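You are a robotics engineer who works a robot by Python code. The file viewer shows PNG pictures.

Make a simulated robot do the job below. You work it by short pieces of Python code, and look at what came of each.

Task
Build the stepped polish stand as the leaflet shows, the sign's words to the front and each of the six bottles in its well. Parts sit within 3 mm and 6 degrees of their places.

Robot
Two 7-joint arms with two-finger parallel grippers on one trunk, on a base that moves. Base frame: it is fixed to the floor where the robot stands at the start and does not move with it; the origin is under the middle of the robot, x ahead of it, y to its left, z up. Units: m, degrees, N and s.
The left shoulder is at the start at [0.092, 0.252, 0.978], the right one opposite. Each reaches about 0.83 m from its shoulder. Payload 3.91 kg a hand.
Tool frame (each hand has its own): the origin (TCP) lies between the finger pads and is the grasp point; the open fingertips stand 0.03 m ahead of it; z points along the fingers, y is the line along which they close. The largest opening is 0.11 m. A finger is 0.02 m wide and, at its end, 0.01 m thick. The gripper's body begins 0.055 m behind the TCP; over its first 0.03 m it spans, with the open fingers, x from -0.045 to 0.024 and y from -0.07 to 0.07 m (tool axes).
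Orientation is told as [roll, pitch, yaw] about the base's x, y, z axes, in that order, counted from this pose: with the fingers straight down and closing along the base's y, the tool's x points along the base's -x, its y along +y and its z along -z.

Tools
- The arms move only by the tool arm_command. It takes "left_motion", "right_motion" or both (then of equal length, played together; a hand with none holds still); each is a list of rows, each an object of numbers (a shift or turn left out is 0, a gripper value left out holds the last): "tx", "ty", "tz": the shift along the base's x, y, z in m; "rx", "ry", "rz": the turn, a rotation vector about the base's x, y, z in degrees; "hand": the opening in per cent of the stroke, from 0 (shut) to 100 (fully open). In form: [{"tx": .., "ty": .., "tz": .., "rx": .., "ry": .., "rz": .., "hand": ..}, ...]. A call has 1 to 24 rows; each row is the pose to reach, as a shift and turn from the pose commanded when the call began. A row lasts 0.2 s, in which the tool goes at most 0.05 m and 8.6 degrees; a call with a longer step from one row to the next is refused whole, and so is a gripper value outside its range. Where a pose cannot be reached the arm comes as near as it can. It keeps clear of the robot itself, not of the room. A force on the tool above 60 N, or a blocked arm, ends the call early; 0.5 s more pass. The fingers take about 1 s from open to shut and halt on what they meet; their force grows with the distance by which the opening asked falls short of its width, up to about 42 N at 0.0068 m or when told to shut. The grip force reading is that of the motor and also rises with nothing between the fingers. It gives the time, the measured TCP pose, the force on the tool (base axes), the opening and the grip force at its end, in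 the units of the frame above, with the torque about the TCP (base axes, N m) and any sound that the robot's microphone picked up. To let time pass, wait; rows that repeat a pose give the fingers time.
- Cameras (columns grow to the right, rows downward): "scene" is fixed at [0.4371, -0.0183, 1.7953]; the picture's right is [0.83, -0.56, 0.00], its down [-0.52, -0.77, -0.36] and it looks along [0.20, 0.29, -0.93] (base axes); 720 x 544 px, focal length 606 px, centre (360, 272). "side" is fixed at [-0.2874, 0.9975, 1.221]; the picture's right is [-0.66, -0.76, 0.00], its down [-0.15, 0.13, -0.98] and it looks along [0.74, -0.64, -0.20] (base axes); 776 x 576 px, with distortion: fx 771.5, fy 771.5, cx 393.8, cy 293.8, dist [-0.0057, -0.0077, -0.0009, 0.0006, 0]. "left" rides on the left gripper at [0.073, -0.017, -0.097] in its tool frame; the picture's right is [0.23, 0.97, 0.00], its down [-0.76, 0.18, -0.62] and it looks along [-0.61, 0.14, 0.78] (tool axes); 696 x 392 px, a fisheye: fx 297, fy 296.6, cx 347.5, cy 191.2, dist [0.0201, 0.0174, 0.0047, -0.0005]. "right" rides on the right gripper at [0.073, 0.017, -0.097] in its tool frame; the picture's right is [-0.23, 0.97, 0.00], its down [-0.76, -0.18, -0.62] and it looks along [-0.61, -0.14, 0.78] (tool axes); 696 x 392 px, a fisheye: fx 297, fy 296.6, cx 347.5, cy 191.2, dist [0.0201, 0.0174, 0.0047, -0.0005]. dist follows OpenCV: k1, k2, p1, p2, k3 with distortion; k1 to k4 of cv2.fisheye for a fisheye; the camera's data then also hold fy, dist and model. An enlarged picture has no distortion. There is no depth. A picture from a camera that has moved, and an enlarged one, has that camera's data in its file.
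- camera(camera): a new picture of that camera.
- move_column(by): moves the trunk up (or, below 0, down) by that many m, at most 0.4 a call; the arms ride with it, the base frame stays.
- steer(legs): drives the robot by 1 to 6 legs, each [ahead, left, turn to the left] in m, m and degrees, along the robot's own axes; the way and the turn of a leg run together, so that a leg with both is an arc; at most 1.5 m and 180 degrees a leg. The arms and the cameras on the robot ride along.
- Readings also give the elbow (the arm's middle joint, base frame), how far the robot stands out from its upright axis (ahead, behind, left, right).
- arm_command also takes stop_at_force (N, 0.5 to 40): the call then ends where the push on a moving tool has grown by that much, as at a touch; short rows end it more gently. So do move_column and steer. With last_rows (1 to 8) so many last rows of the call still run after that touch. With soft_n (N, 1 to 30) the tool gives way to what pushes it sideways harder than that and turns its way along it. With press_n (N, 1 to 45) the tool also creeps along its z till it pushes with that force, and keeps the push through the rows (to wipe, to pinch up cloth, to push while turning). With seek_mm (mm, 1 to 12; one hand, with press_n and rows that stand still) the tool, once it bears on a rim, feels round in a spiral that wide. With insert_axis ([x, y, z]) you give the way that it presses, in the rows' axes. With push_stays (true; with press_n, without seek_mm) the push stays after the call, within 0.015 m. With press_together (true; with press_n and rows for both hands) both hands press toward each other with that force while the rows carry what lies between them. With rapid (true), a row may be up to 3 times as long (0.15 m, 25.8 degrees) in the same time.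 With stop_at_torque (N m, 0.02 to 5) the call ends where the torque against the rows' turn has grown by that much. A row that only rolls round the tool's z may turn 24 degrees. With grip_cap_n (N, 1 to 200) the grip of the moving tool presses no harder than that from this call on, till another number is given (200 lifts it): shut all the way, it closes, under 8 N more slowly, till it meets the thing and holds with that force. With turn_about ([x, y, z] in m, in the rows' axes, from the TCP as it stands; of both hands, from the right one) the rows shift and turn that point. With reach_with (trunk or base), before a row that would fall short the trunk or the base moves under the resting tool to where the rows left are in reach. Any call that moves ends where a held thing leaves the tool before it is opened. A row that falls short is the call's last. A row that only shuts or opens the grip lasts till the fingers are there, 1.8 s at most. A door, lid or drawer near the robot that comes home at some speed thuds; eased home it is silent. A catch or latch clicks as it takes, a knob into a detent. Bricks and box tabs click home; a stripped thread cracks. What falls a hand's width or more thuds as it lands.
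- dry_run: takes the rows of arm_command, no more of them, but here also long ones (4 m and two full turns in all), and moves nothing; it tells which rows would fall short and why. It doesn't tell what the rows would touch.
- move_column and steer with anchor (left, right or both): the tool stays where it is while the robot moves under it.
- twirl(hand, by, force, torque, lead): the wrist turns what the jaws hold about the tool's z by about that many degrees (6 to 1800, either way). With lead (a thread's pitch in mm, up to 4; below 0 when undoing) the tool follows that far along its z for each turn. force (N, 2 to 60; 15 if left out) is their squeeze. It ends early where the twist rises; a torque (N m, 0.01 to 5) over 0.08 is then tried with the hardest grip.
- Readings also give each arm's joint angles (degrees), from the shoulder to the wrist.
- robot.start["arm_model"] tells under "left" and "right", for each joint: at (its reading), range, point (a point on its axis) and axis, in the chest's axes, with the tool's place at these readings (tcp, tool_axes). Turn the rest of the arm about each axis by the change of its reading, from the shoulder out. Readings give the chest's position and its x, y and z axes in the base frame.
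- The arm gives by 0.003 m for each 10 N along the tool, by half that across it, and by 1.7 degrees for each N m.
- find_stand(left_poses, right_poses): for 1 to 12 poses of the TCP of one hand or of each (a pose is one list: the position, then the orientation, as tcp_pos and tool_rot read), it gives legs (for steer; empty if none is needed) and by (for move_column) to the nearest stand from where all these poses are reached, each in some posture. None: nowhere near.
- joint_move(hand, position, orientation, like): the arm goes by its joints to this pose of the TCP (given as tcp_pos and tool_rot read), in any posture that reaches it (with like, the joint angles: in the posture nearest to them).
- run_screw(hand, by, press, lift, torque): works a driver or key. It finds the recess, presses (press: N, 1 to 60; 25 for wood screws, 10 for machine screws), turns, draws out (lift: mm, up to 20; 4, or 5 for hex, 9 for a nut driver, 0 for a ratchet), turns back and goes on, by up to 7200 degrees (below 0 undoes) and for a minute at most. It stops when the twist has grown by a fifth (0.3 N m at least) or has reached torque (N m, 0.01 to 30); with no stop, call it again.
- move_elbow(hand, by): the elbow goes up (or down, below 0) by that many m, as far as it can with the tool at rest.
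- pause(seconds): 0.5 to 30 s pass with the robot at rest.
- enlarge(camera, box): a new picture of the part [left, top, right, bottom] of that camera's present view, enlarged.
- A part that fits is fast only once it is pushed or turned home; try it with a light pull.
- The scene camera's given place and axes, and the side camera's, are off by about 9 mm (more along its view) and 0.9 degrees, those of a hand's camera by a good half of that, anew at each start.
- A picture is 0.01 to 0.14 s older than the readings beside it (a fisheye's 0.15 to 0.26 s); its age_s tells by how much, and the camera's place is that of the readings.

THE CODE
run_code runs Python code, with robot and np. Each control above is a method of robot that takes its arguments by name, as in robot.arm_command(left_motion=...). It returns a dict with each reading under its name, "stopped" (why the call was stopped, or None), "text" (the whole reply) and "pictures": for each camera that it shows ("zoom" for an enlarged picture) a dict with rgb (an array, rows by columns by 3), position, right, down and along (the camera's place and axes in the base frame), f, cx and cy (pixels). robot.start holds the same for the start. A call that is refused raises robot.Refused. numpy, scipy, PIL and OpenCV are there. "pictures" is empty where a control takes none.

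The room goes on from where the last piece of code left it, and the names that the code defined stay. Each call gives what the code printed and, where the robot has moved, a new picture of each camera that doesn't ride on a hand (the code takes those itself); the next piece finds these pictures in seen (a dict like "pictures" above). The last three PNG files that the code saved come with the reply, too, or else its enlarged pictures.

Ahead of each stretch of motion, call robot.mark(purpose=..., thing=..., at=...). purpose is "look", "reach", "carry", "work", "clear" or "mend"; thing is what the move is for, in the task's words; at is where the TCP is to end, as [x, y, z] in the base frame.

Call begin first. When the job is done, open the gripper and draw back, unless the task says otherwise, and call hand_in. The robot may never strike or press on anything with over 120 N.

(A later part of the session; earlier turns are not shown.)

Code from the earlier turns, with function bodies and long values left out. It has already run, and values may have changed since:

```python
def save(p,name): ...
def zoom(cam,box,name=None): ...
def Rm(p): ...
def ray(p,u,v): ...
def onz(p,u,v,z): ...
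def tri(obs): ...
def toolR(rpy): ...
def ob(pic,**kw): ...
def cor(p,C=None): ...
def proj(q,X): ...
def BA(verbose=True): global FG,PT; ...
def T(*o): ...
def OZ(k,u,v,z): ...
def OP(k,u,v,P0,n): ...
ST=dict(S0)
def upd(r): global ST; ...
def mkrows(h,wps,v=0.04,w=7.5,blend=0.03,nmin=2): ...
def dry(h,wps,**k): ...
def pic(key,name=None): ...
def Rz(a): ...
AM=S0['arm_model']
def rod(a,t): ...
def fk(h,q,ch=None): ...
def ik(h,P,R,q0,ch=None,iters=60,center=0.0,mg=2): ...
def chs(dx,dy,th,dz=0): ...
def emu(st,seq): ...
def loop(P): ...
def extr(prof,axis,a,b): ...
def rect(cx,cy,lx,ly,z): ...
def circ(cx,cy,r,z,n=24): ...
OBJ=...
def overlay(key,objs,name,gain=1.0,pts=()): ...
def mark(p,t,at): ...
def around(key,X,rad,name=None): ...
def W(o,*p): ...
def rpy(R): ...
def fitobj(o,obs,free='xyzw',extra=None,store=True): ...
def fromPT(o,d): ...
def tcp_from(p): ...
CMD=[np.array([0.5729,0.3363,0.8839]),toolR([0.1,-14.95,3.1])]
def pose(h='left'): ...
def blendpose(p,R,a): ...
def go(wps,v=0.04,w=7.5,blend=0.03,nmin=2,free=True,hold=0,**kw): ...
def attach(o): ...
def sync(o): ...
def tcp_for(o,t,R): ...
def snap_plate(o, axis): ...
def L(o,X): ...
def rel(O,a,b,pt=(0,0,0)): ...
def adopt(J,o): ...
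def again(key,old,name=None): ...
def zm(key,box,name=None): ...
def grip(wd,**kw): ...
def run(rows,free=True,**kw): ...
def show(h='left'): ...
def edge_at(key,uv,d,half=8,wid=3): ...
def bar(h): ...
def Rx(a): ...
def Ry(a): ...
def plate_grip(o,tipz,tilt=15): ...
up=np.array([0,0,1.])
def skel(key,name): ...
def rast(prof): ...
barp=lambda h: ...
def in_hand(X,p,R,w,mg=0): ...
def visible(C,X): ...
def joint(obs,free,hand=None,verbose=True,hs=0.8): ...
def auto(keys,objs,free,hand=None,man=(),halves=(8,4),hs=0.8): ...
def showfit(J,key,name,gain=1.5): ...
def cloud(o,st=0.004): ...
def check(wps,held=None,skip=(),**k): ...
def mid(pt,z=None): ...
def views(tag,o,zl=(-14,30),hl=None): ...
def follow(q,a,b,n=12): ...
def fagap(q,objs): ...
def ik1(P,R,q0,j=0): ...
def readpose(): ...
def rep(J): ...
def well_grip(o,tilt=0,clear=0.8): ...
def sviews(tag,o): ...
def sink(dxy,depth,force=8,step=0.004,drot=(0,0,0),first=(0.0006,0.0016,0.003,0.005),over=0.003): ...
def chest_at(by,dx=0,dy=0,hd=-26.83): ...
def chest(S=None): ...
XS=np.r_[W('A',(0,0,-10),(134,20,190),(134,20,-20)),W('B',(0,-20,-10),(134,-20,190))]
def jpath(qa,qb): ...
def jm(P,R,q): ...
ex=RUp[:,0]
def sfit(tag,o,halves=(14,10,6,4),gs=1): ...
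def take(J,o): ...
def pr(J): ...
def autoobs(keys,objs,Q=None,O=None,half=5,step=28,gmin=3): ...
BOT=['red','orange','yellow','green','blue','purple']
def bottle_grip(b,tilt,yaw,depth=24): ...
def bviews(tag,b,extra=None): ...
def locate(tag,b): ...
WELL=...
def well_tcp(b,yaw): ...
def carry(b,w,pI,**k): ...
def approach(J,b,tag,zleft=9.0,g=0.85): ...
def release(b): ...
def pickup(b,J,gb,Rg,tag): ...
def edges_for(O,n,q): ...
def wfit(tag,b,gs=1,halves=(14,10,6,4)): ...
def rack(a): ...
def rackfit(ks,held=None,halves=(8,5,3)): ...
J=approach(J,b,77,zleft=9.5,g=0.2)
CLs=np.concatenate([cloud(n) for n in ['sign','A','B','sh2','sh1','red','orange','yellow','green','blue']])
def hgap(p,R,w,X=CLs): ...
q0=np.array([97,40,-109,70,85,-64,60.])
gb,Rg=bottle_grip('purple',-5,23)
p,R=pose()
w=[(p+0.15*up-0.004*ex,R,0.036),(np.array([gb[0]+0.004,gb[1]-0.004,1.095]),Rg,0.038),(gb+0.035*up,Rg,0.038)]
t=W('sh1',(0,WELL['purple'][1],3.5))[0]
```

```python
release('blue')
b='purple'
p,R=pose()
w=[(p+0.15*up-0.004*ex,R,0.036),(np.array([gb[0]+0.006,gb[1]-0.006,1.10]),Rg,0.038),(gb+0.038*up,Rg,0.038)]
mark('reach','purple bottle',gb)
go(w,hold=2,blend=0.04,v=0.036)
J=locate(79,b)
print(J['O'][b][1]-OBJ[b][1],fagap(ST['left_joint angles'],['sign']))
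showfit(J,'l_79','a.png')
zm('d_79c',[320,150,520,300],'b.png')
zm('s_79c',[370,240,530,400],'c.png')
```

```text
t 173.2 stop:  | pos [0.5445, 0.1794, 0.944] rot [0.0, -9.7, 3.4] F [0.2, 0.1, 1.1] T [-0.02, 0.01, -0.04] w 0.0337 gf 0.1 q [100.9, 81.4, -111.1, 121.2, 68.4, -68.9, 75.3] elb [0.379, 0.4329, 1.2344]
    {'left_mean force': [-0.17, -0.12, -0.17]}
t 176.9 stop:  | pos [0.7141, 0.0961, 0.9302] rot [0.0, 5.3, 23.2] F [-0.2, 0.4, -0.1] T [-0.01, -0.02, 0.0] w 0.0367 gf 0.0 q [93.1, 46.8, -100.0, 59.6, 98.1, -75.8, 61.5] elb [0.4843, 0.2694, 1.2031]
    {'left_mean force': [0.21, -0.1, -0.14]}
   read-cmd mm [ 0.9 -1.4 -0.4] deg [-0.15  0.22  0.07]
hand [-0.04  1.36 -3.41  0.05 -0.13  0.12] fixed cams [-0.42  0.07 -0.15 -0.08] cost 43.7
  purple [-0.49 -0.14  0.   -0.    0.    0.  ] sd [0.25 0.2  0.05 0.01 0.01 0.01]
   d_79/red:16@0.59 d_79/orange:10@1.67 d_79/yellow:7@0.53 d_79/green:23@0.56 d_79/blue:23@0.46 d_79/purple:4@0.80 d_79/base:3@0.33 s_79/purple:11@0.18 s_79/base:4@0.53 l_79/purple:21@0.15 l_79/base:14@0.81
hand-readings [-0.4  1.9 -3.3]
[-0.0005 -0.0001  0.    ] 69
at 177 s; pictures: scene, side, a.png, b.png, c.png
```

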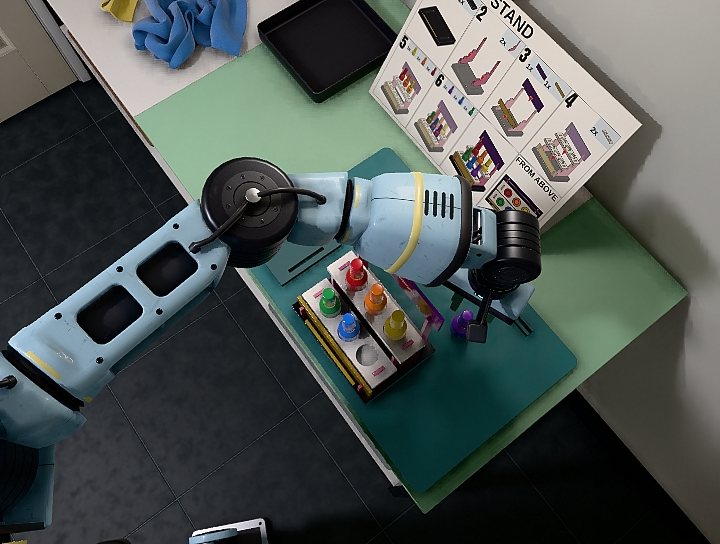

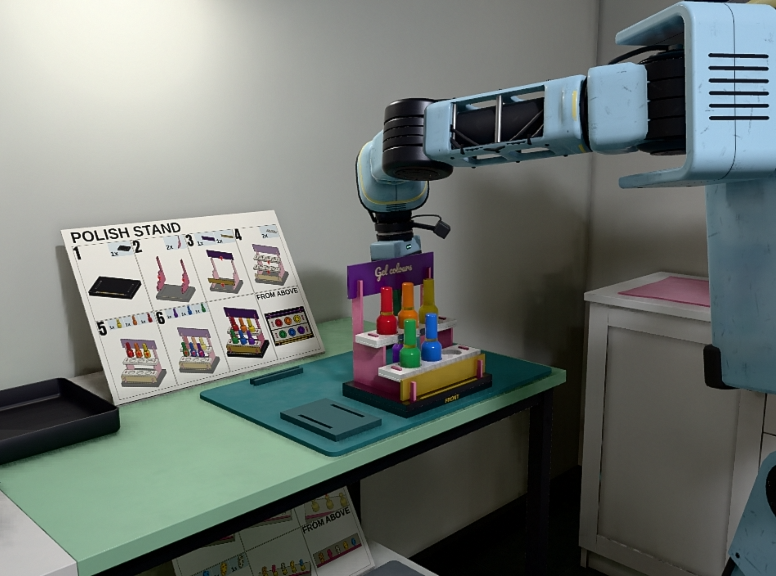

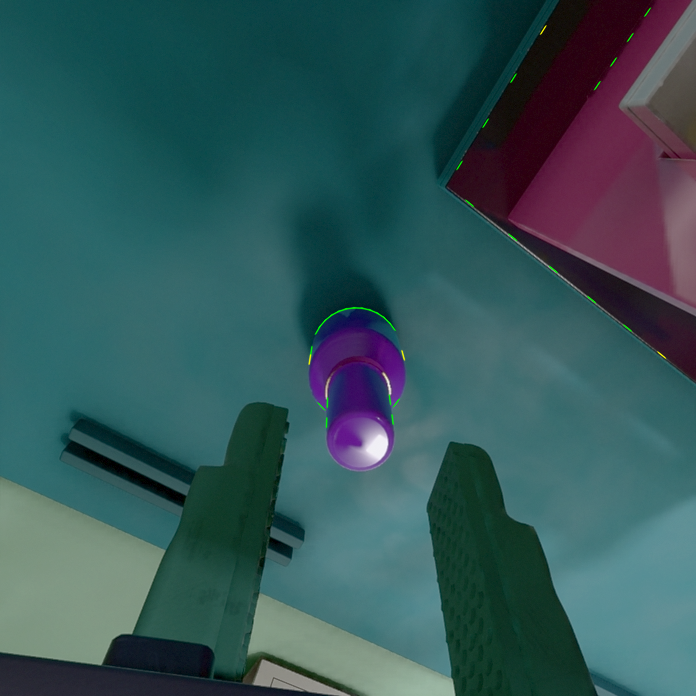

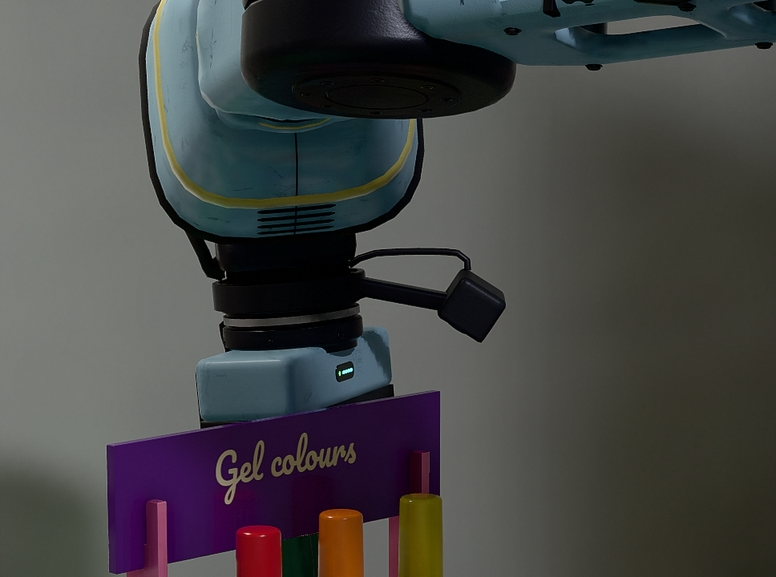

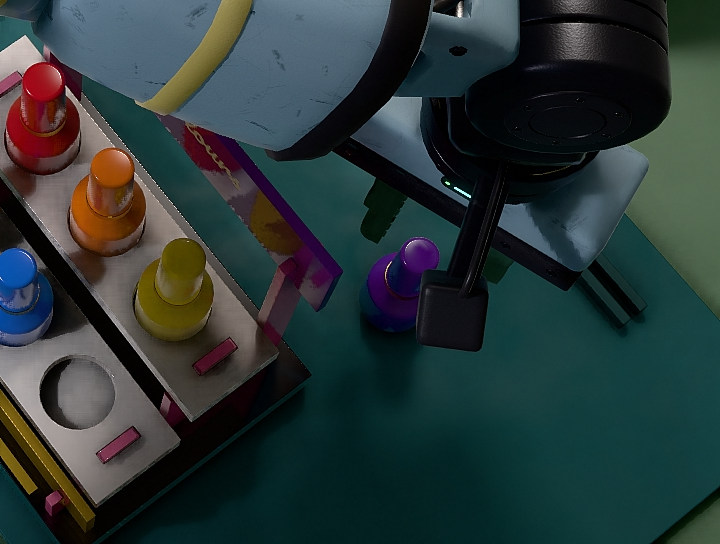

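```python
OBJ[b]=J['O'][b];gb,Rg=bottle_grip(b,-5,23)
check([(gb,Rg,0.03)],v=0.02)
J=pickup(b,J,gb,Rg,80)
print('hand-readings',np.round((J['p']-readpose()[0])*1000,1))
pI,RI=well_tcp(b,3.3)
p,R=pose()
Rm=Rz(-10)@R
print(pI)
w1=[(p+0.05*up+np.array([0.002,-0.008,0]),R),(np.array([0.69,0.0,0.975]),R),(np.array([0.545,0.0,pI[2]+0.048]),RI),(pI+0.05*up-0.006*ex,RI),(pI+0.015*up,RI)]
check(w1,held=b,blend=0.04,v=0.033);dry('left',w1)
w2=[(np.array([p[0]+0.003,p[1]-0.003,1.135]),R),(np.array([pI[0]-0.006,pI[1],1.135]),RI),(pI+0.015*up,RI)]
check(w2,held=b,blend=0.04,v=0.036);dry('left',w2)
showfit(J,'l_80','a.png')
```

```text
4 rows; hand gap {'purple': (10, 0)} | forearm gap {'sign': (36, 3)} | held gap {} | q end [  89.   45. -100.   56.   98.  -72.   60.] 0 elb [0.4838 0.2588 1.1867]
t 178.0 stop:  | pos [0.7135, 0.096, 0.8933] rot [0.0, 5.3, 23.2] F [-0.6, 0.6, 0.3] T [0.0, 0.0, -0.02] w 0.031 gf 0.1 q [88.9, 44.9, -99.4, 56.3, 97.6, -72.5, 60.0] elb [0.4821, 0.2609, 1.186]
   read-cmd mm [ 0.1 -0.4 -0.1] deg [-0.15  0.2   0.05]
t 179.3 stop:  | pos [0.7135, 0.0959, 0.8929] rot [-0.2, 5.1, 23.0] F [-1.1, -0.7, 0.4] T [0.05, 0.01, 0.03] w 0.0174 gf 16.5 q [88.8, 44.9, -99.4, 56.2, 97.5, -72.5, 59.9] elb [0.4821, 0.2599, 1.1879]
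    {'left_mean force': [0.17, -0.16, 0.08]}
hand [-0.3   0.73 -0.85  0.01 -0.04 -0.06] fixed cams [-0.43  0.08 -0.07 -0.1 ] cost 39.0
  purple [-0.15 -0.07  0.    0.01  0.03 -0.  ] sd [0.37 0.42 0.05 0.37 0.29 0.01]
   d_80/red:16@0.30 d_80/orange:9@1.67 d_80/yellow:7@0.57 d_80/green:24@0.57 d_80/blue:23@0.49 d_80/purple:4@0.32 d_80/base:3@0.31 s_80/purple:6@0.31 s_80/base:4@0.52 l_80/purple:16@0.13 l_80/base:11@1.03
in hand [-0.0055 -0.0004  0.082 ] [-1.99 -4.6  23.04]
hand-readings [-0.3  0.9 -0.6]
[0.5529 0.1332 0.9435]
15 rows; hand gap {'B': (20, 2), 'sign': (15, 3), 'blue': (20, 13), 'sh2': (20, 14)} | forearm gap {'sign': (46, 0)} | held gap {'sh2': (11, 14), 'B': (12, 14), 'blue': (15, 13), 'sh1': (7, 14), 'yellow': (18, 14), 'rail': (17, 14)} | q end [  98.   71. -104.  109.   88.  -77.   68.] 0 elb [0.4232 0.3928 1.2319]
every row is in reach
18 rows; hand gap {'blue': (20, 16), 'sh2': (20, 17)} | forearm gap {'sign': (47, 0)} | held gap {'sh2': (11, 16), 'yellow': (18, 17), 'blue': (15, 16), 'B': (12, 17), 'sh1': (7, 17), 'rail': (17, 17)} | q end [  99.   71. -104.  109.   88.  -76.   68.] 0 elb [0.4234 0.3926 1.2326]
every row is in reach
Traceback (most recent call last):
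  File "code122", line 13, in <module>
    showfit(J,'l_80','a.png')
    ~~~~~~~^^^^^^^^^^^^^^^^^^
  File "code42", line 92, in showfit
    pr=proj(q,W(J['O'][o[1]],*np.atleast_2d(o[2])))
  File "code12", line 40, in proj
    X=np.atleast_2d(np.array(X,float)); Y=(X-q['position'])@Rm(q).T
                                                            ~~^^^
TypeError: 'numpy.ndarray' object is not callable
at 179 s; pictures: scene, side, 839_zoom.png, 841_zoom.png, 842_zoom.png
```

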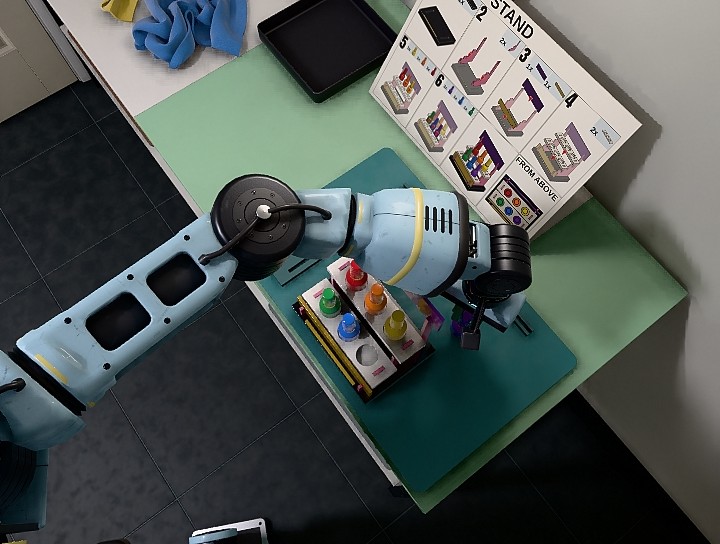

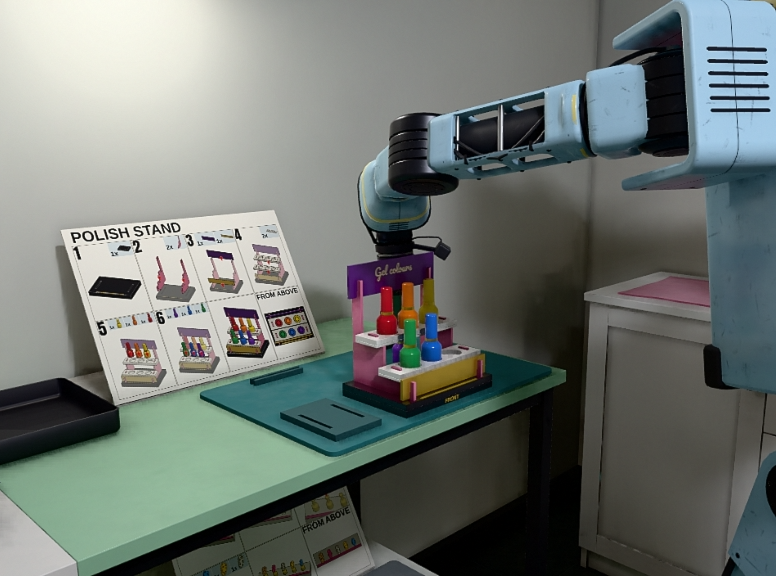

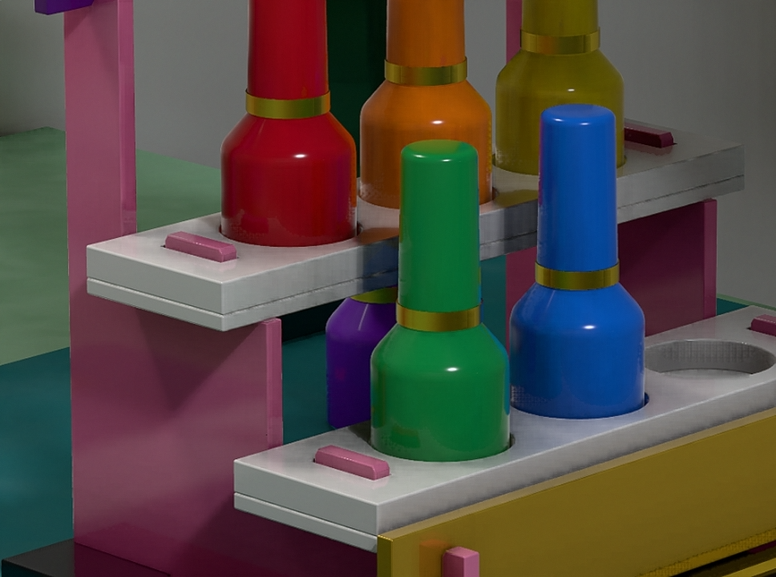

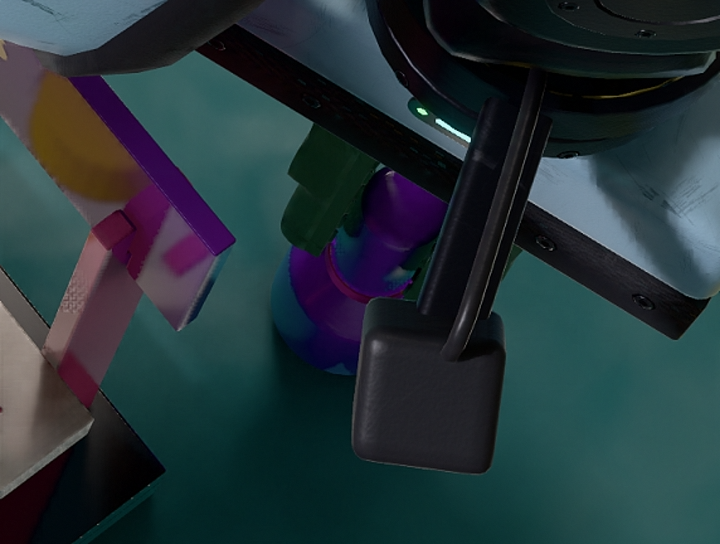

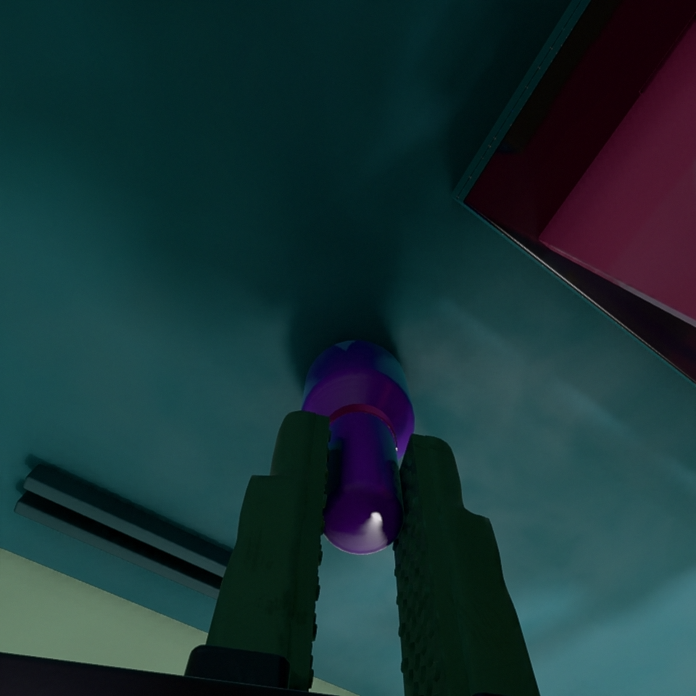

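```python
import linecache
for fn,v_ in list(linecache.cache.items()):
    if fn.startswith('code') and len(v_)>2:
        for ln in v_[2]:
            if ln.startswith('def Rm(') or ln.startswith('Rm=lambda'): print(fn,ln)
def Rm(q): return np.array([q['right'],q['down'],q['along']])
showfit(J,'l_80','a.png')
w1=[(p+0.045*up+np.array([0.003,-0.008,0]),R),(np.array([0.712,-0.012,0.975]),R),(np.array([0.545,-0.012,pI[2]+0.048]),RI),(pI+0.052*up-0.007*ex,RI),(pI+0.015*up,RI)]
check(w1,held=b,blend=0.04,v=0.033);dry('left',w1)
```

```text
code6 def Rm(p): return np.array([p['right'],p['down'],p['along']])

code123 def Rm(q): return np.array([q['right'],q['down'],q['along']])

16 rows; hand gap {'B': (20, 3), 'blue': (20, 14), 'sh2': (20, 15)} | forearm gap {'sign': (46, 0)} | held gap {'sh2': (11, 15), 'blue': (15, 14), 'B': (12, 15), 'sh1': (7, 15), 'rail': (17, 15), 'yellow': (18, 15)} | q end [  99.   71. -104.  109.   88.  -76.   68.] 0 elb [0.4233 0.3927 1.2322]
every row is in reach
at 179 s; pictures: scene, side, a.png
```

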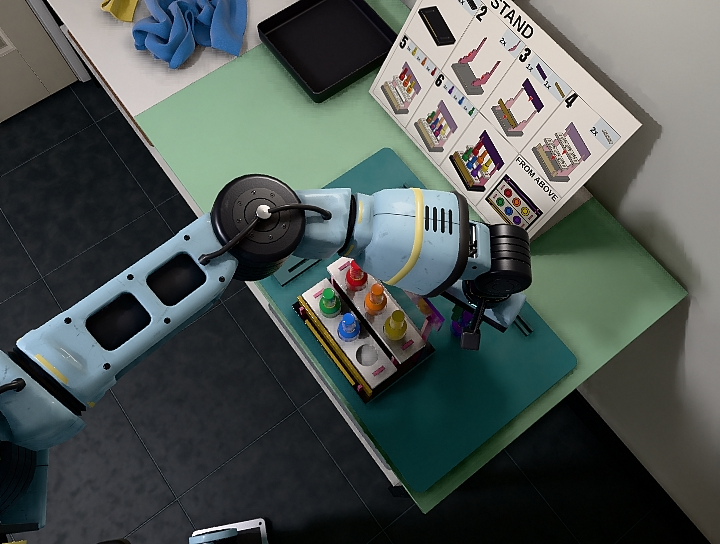

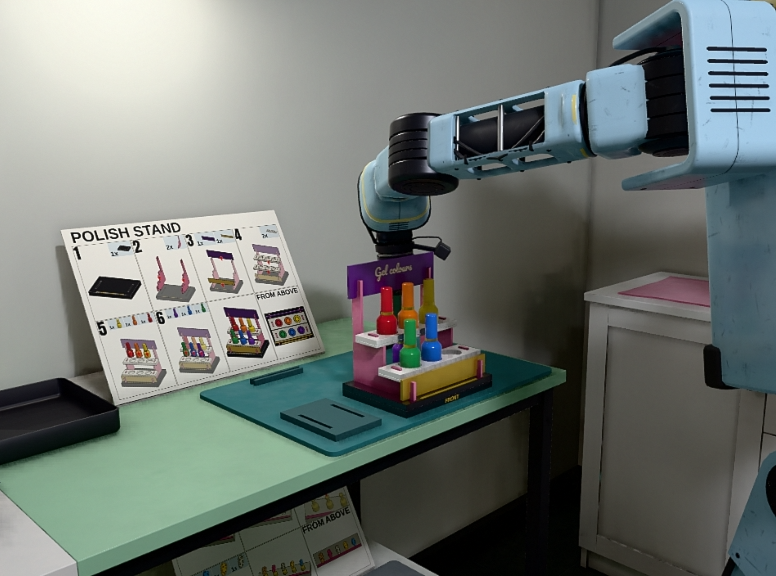

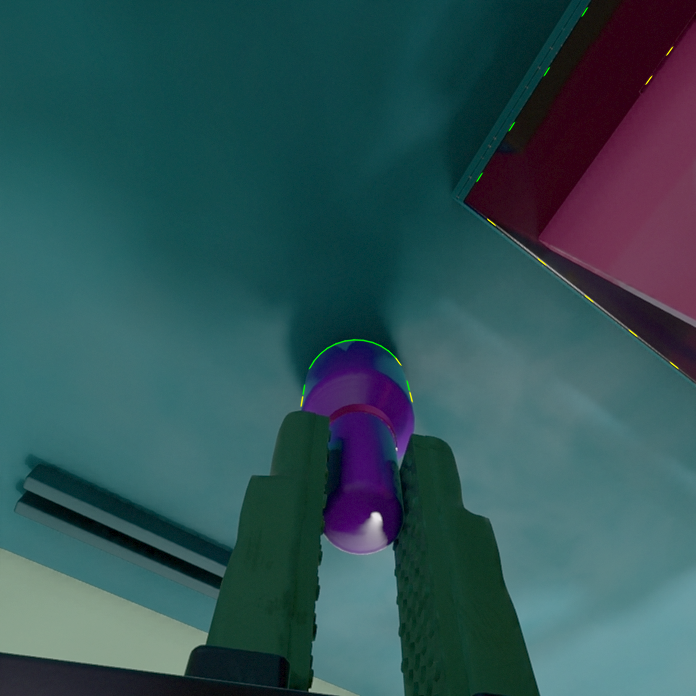

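```python
w1=[(p+0.05*up+np.array([0.006,-0.006,0]),R),(np.array([0.722,-0.012,0.995]),R),(np.array([0.545,-0.012,pI[2]+0.056]),RI),(pI+0.054*up-0.007*ex,RI),(pI+0.015*up,RI)]
check(w1,held=b,blend=0.04,v=0.033)
mark('carry','purple bottle',pI)
go(w1,hold=3,blend=0.04,v=0.033);cmd0=CMD[0].copy();CMD[0]=readpose()[0];sync(b)
J=wfit(81,b,gs=2)
print('fit - tracked cmd',(J['p']-cmd0)*1000)
```

```text
17 rows; hand gap {'blue': (20, 15), 'sh2': (20, 16)} | forearm gap {'sign': (46, 0)} | held gap {'sh2': (11, 16), 'blue': (15, 15), 'B': (12, 16), 'sh1': (7, 16), 'rail': (17, 16), 'yellow': (18, 16)} | q end [  99.   71. -104.  109.   88.  -76.   68.] 0 elb [0.4233 0.3927 1.2322]
t 183.4 stop:  | pos [0.5504, 0.1348, 0.9607] rot [-0.1, 5.1, 3.3] F [-0.1, 0.7, -0.5] T [0.03, 0.02, -0.01] w 0.0174 gf 15.9 q [100.6, 71.3, -106.1, 109.9, 88.9, -76.2, 68.3] elb [0.4215, 0.3917, 1.2352]
    {'left_mean force': [0.21, 0.24, -0.51]}
   read-cmd mm [-2.7  0.8  2.1] deg [-0.06  0.1  -0.09]
hand [ 1.42  0.6  -1.48  0.07  0.09 -0.14] fixed cams [-0.2   0.06 -0.35  0.29] cost 74.9
  purple [-0.13 -0.    0.01 -0.1  -1.19 -0.  ] sd [0.29 0.23 0.4  0.27 0.44 0.02]
  sh1 [ 0.03 -0.1  -0.01  0.02  0.06  0.01] sd [0.12 0.11 0.12 0.06 0.12 0.09]
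  sh2 [-0.05  0.15  0.1   0.01 -0.    0.07] sd [0.21 0.2  0.15 0.08 0.1  0.15]
   d_81/purple:13@0.18 d_81/sh1:57@0.36 d_81/sh2:28@0.40 d_81/A:15@0.54 d_81/B:20@0.67 d_81/base:16@0.30 s_81/purple:2@0.65 s_81/sh1:24@0.29 s_81/B:7@1.09 s_81/base:13@0.36 l_81/purple:7@0.58 l_81/sh1:60@0.52 l_81/sh2:30@0.29 l_81/A:6@0.49 l_81/B:17@0.89 l_81/base:35@0.31
offset to well [-0.27  1.09 15.72] tilt [-0.87  0.52]
fit - tracked cmd [-0.4434  1.1668  0.0205]
at 183 s; pictures: scene, side, a.png, b.png, c.png
```

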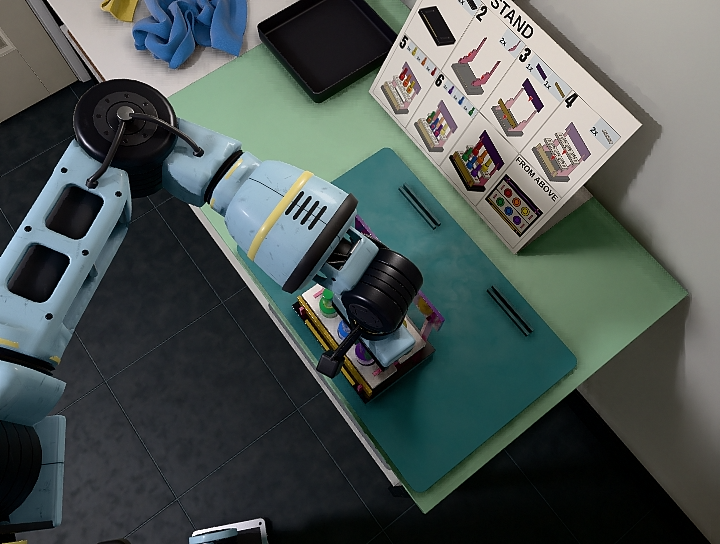

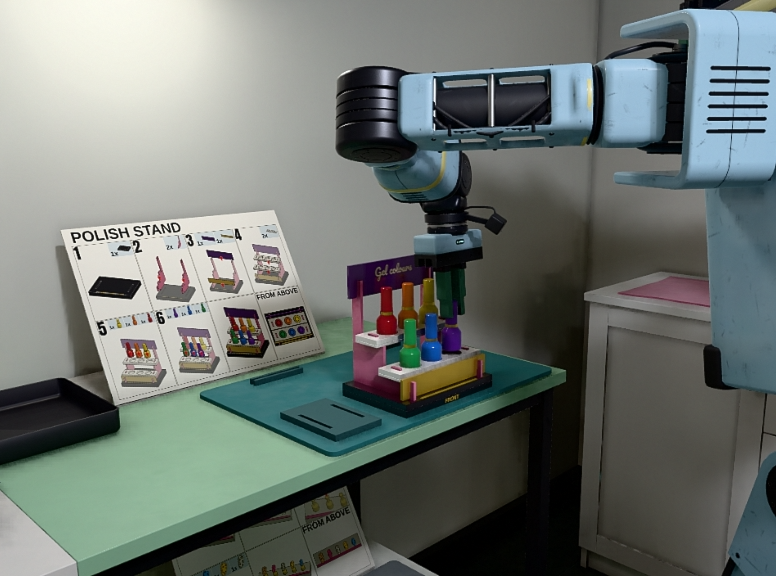

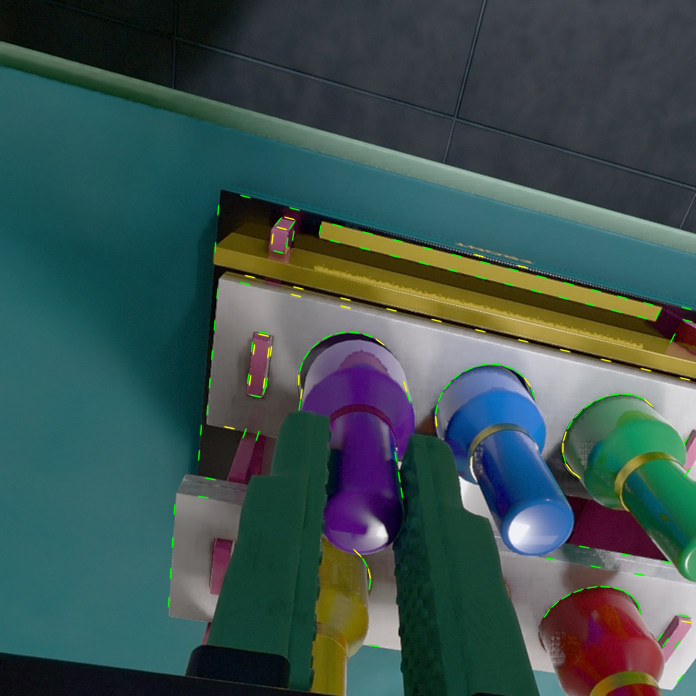

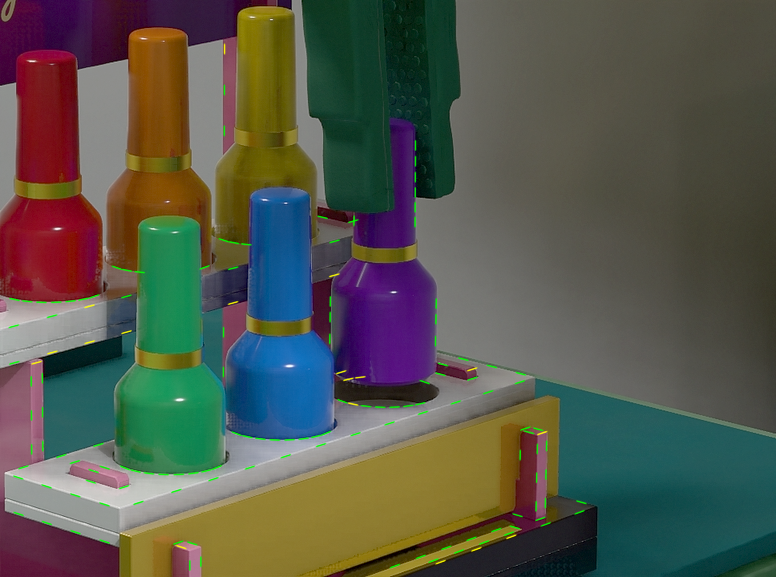

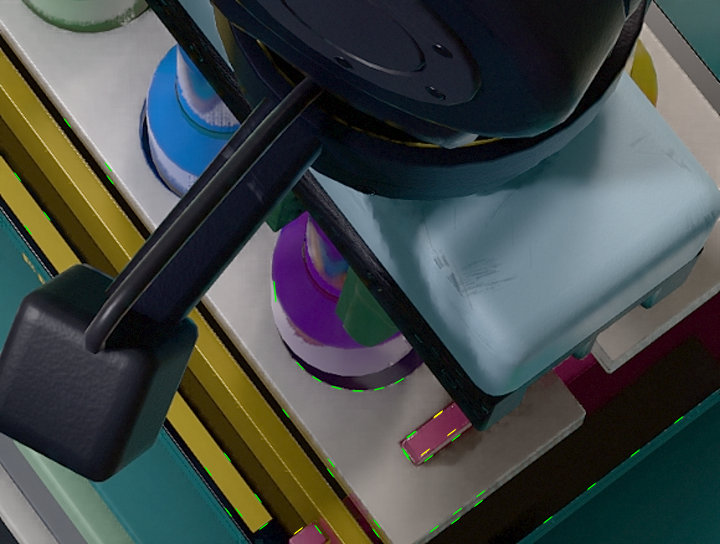

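```python
J=approach(J,b,82,zleft=9.7,g=0.45)
```

```text
in hand [-0.0066 -0.001   0.0819] [-1.9  -5.79 23.08]
t 184.5 stop:  | pos [0.5515, 0.1336, 0.9547] rot [-0.1, 5.1, 3.3] F [0.5, 0.8, -0.2] T [0.01, -0.03, 0.02] w 0.0174 gf 16.2 q [100.0, 70.7, -106.2, 109.2, 88.6, -75.5, 68.4] elb [0.4252, 0.3921, 1.2331]
    {'left_mean force': [-0.09, -0.42, -0.78]}
   read-cmd mm [-0.1 -1.8  1.6] deg [-0.1  -0.03  0.1 ]
hand [ 1.1  -0.67  0.83 -0.13 -0.06 -0.06] fixed cams [-0.22  0.03 -0.39  0.34] cost 66.3
  purple [-0.11  0.04 -0.    0.02  0.15 -0.  ] sd [0.17 0.13 0.1  0.1  0.25 0.  ]
  sh1 [0.02 0.02 0.01 0.   0.01 0.05] sd [0.12 0.11 0.12 0.06 0.1  0.1 ]
  sh2 [-0.11  0.3   0.11  0.01  0.    0.11] sd [0.22 0.21 0.15 0.09 0.1  0.17]
   d_82/purple:15@0.16 d_82/sh1:51@0.26 d_82/sh2:23@0.41 d_82/A:19@0.57 d_82/B:20@0.75 d_82/base:16@0.36 s_82/purple:2@1.03 s_82/sh1:26@0.32 s_82/B:7@0.53 s_82/base:11@0.23 l_82/purple:6@0.72 l_82/sh1:56@0.33 l_82/sh2:28@0.22 l_82/A:2@0.36 l_82/B:16@0.79 l_82/base:38@0.33
offset to well [ 0.63 -0.75 11.01] tilt [-0.8  0.6]
at 185 s; pictures: scene, side, a.png, b.png, c.png
```

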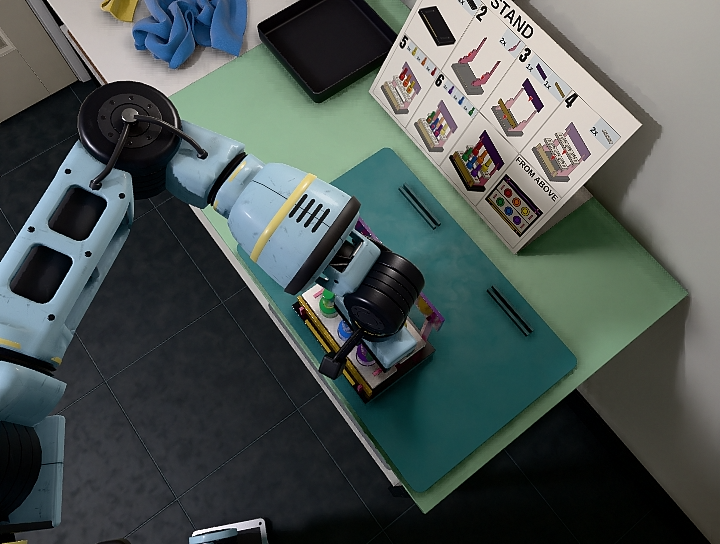

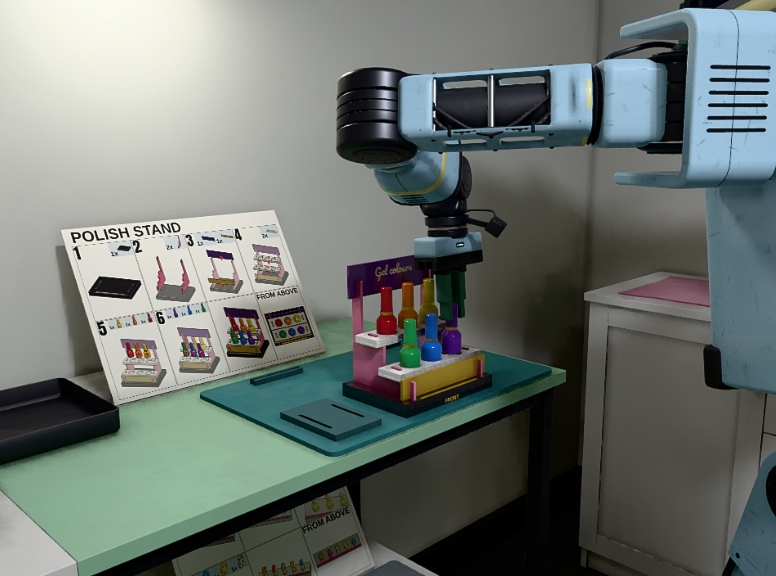

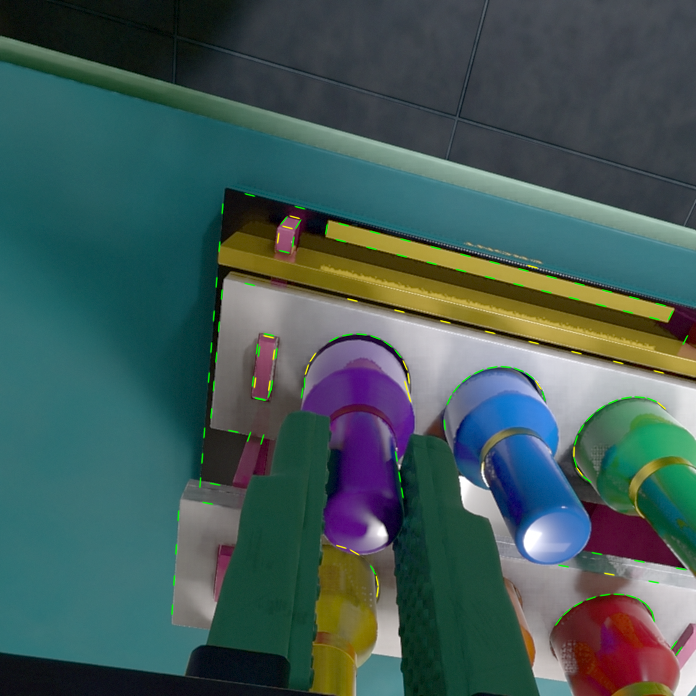

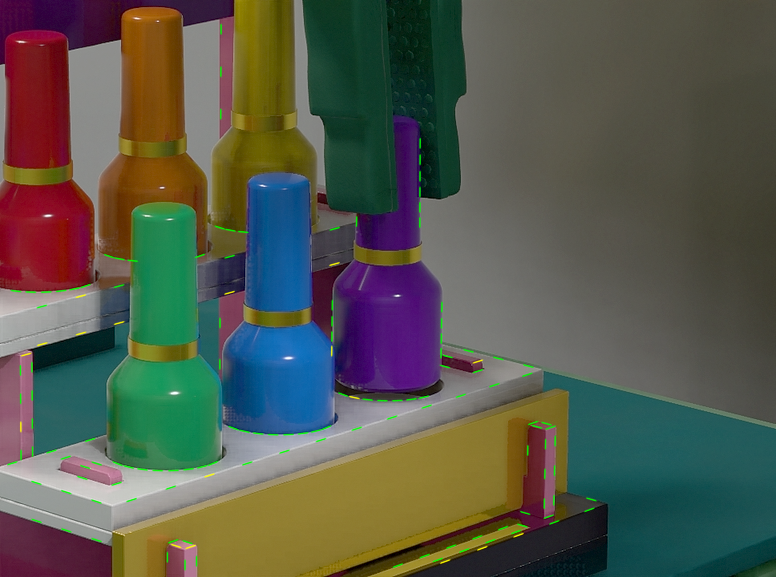

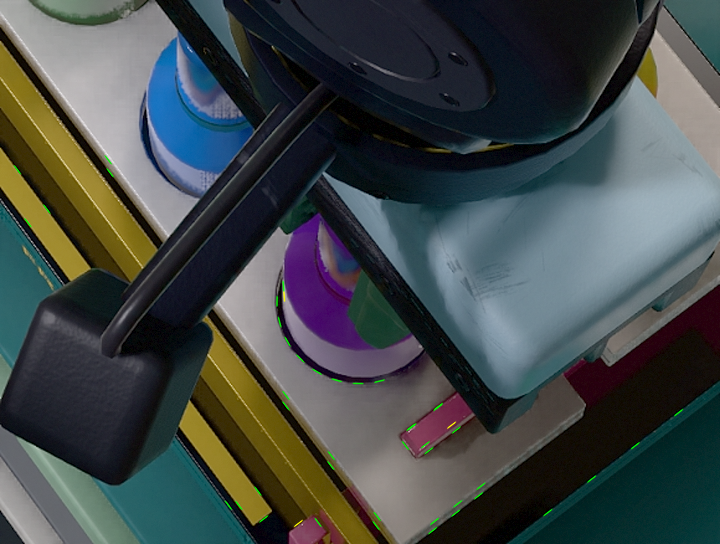

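```python
CMD[0],CMD[1]=J['p'].copy(),J['R'].copy()
r=sink((-0.3,0.3),J['off'][2]/1000-0.0005,force=3,step=0.003,first=(0.001,0.0025,0.004,0.006),over=0.002)
again('d_83','d_82')
again('d_83b','d_72b');overlay('d_83b',['A','B','sign','sh1','sh2','base'],'a.png',1.6);overlay('d_83',[],'b.png',1.3)
```

```text
t 186.5 stop: stopped in row 7 (left hand): the force on the tool changed by as much as was asked; the c | pos [0.5498, 0.1327, 0.9453] rot [-0.1, 5.1, 3.3] F [-0.2, -0.4, 0.4] T [-0.04, -0.03, -0.03] w 0.0174 gf 15.6 q [98.8, 70.4, -106.4, 108.8, 87.9, -74.3, 68.3] elb [0.4261, 0.3921, 1.2318]
   read-cmd mm [-1.8 -0.3  3.4] deg [0.08 0.06 0.17]
sank 9.1 of 10.509999999999998
at 186 s; pictures: scene, side, a.png, b.png
```

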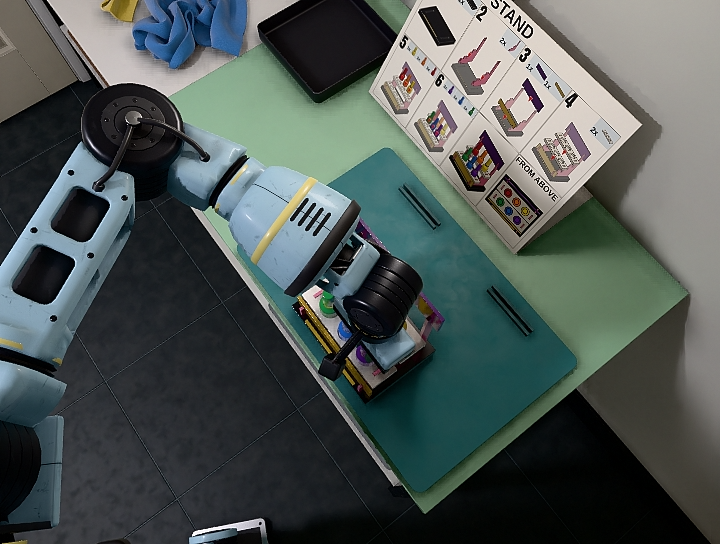

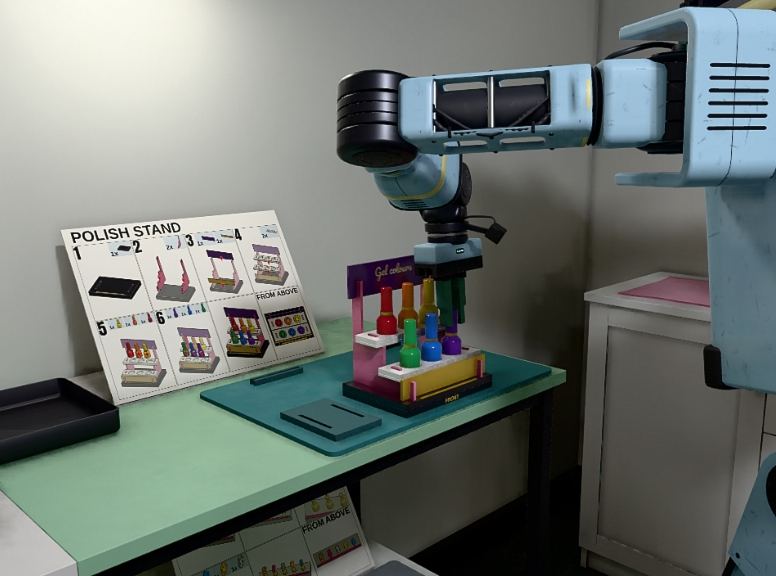

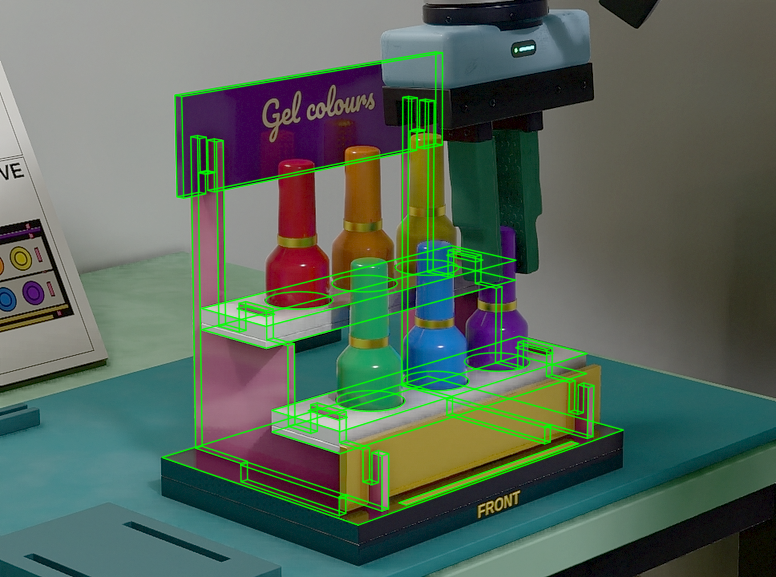

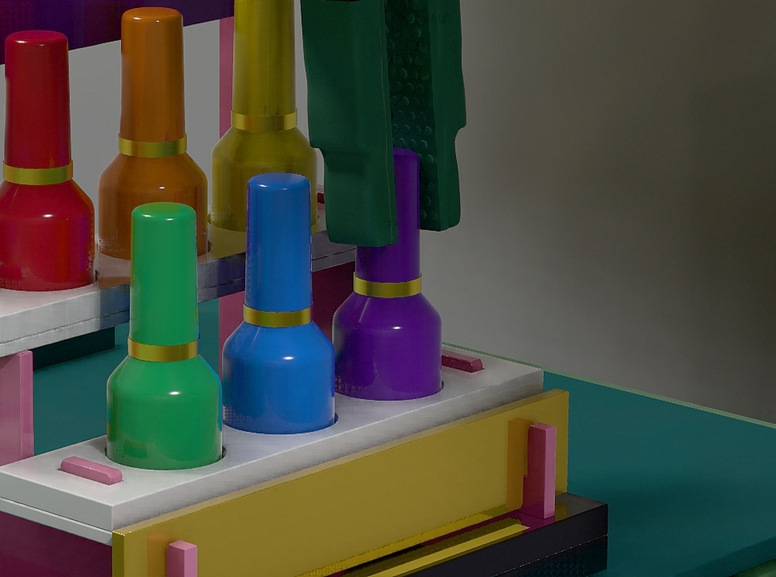

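```python
release('purple')
p,R=pose()
pe=np.array([0.43,0.12,1.08])
w=[(p+0.075*up-0.003*ex,R,0.036),(pe,toolR([0,-5,-5]),0.09)]
check(w,blend=0.03);dry('left',w)
mark('clear','polish stand',pe)
go(w,blend=0.03,v=0.035)
around('d_84',XS,12);around('s_84',XS,12)
overlay('d_84',[],'a.png',1.2);overlay('s_84',[],'b.png',1.3)
```

```text
t 187.0 stop:  | pos [0.5498, 0.1327, 0.9453] rot [-0.1, 5.1, 3.3] F [0.7, 0.2, 0.7] T [0.02, 0.0, -0.02] w 0.0334 gf 0.0 q [98.8, 70.4, -106.4, 108.8, 87.9, -74.3, 68.4] elb [0.4261, 0.3921, 1.2318]
    {'left_mean force': [-0.34, 0.12, 0.17]}
7 rows; hand gap {'B': (20, 0), 'sh2': (20, 0), 'red': (20, 0), 'blue': (10, 0), 'orange': (20, 0), 'purple': (10, 0), 'yellow': (20, 0)} | forearm gap {} | held gap {} | q end [114.  79. -98. 144.  90. -91.  86.] 0 elb [0.389  0.4291 1.2616]
every row is in reach
t 189.1 stop:  | pos [0.4301, 0.1206, 1.0794] rot [0.0, -4.9, -4.8] F [0.1, -1.3, -0.3] T [0.02, 0.03, 0.0] w 0.0903 gf 0.1 q [110.5, 79.5, -94.0, 143.4, 90.1, -91.4, 86.0] elb [0.3898, 0.4289, 1.2585]
   read-cmd mm [ 0.9 -0.5 -1.2] deg [0.   0.1  0.17]
at 189 s; pictures: scene, side, a.png, b.png
```

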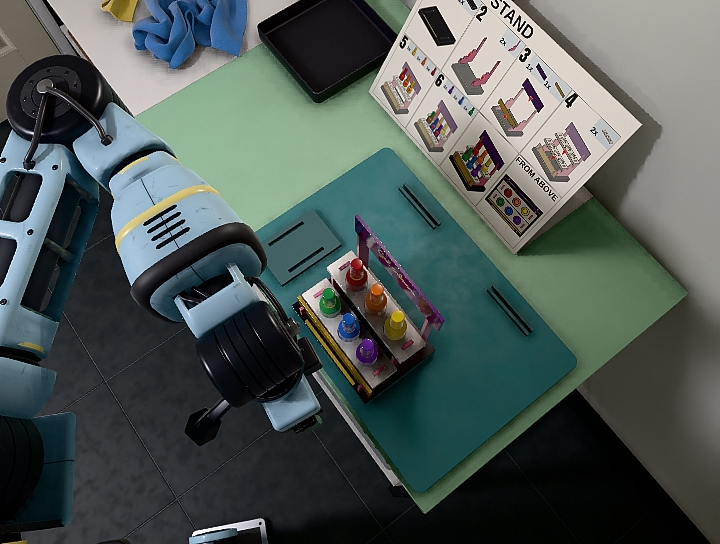

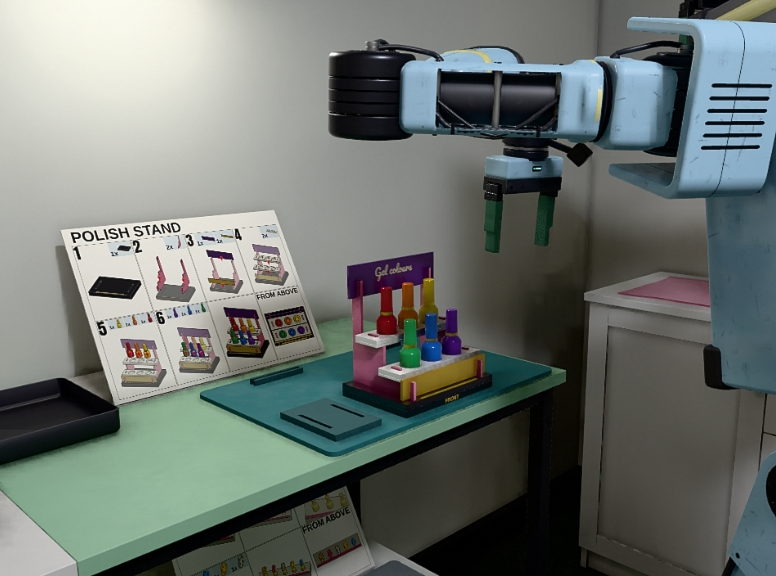

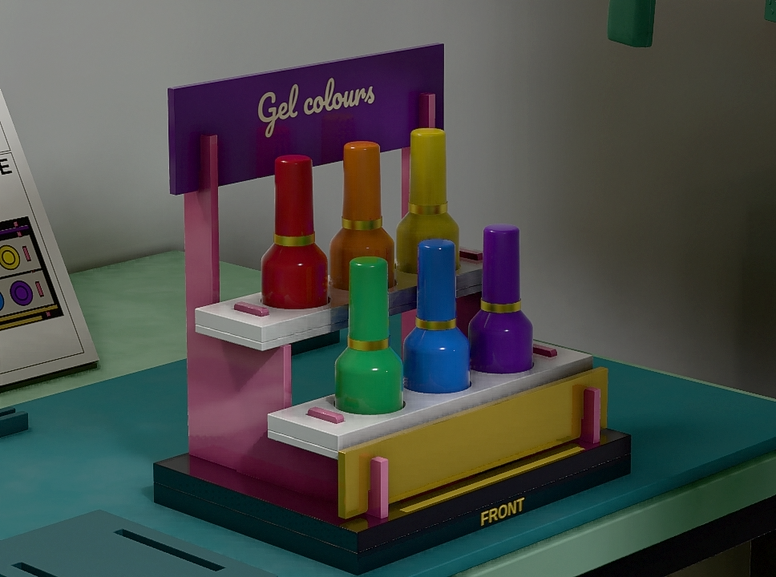

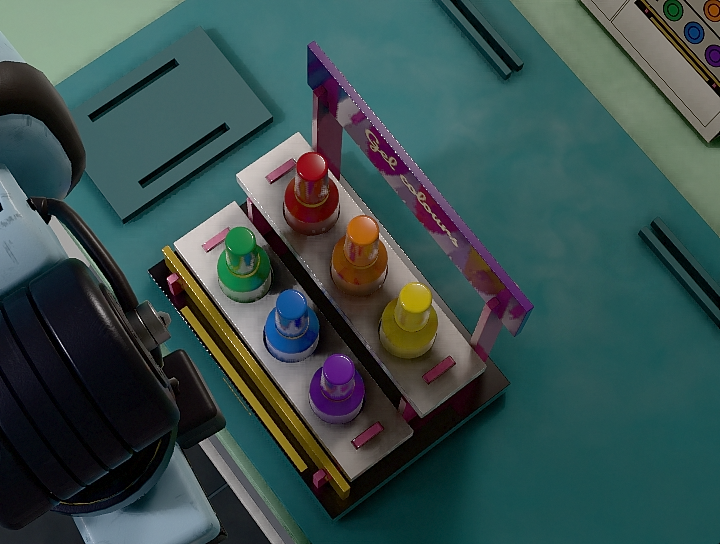

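```python
rack(0)
J=rackfit(['d_84','s_84']);rep(J)
for n in ('A','B','sh1','sh2','rail'): print(n,rel(J['O'],n,'base'))
around('d_85',cloud('rail'),25);around('s_85',cloud('rail'),25)
overlay('d_85',['rail','base'],'a.png',1.4);overlay('s_85',['rail'],'b.png',1.4)
overlay('d_84',BOT+['sign'],'c.png',1.4)
```

```text
hand [0. 0. 0. 0. 0. 0.] fixed cams [-0.26 -0.05 -0.46 -0.02] cost 42.7
  A [-0.03  0.09  0.   -0.11 -0.02 -0.01] sd [0.1  0.26 0.1  0.17 0.06 0.1 ]
  B [ 0.02 -0.11 -0.01 -0.15  0.    0.01] sd [0.1  0.29 0.1  0.2  0.05 0.1 ]
  sign [-0.05  0.06  0.07 -0.03 -0.02  0.04] sd [0.23 0.38 0.21 0.15 0.23 0.12]
  sh1 [-0.23  0.21  0.09 -0.01  0.   -0.11] sd [0.28 0.4  0.2  0.08 0.1  0.18]
  sh2 [-0.17  0.31  0.05  0.01 -0.01  0.03] sd [0.25 0.42 0.2  0.09 0.1  0.15]
   d_84/sh1:24@0.23 d_84/sh2:22@0.38 d_84/A:35@0.26 d_84/B:16@0.36 d_84/base:32@0.23 d_84/sign:33@0.61 s_84/sh1:35@0.63 s_84/sh2:35@0.30 s_84/A:13@0.22 s_84/B:14@0.43 s_84/base:25@0.19 s_84/sign:38@0.10
sh1 shift from plumb state [-0.23  0.21  0.09]
sh2 shift from plumb state [-0.17  0.31  0.05]
sign shift from plumb state [-0.05  0.06  0.07]
A (array([124.76,  -0.19, 136.51]), array([ 0.01,  0.22, -0.03])) (array([ 57.53,  77.04, 147.57]), array([ 0.07, -0.09, -0.07]))
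B (array([125.15,  -0.27, 136.25]), array([-0.02,  0.15,  0.14])) (array([ 56.86, -76.88, 147.63]), array([ 0.09, -0.02, -0.24]))
sign (array([ 57.96,  -0.14, 137.18]), array([ 0.07,  0.13, -0.11]))
A (array([-66.44,  77.37,   0.58]), array([ 0.07, -0.09, -0.07]))
B (array([-67.27, -76.12,   0.78]), array([ 0.09, -0.02, -0.24]))
sh1 (array([-28.13,   0.62,  29.1 ]), array([-0.01, -0.14, -0.17]))
sh2 (array([22.58,  0.17, 70.85]), array([-0.01, -0.11, -0.27]))
rail (array([-56.93,   0.55,   2.17]), array([-0.  , -0.  , -0.23]))
at 189 s; pictures: a.png, b.png, c.png
```

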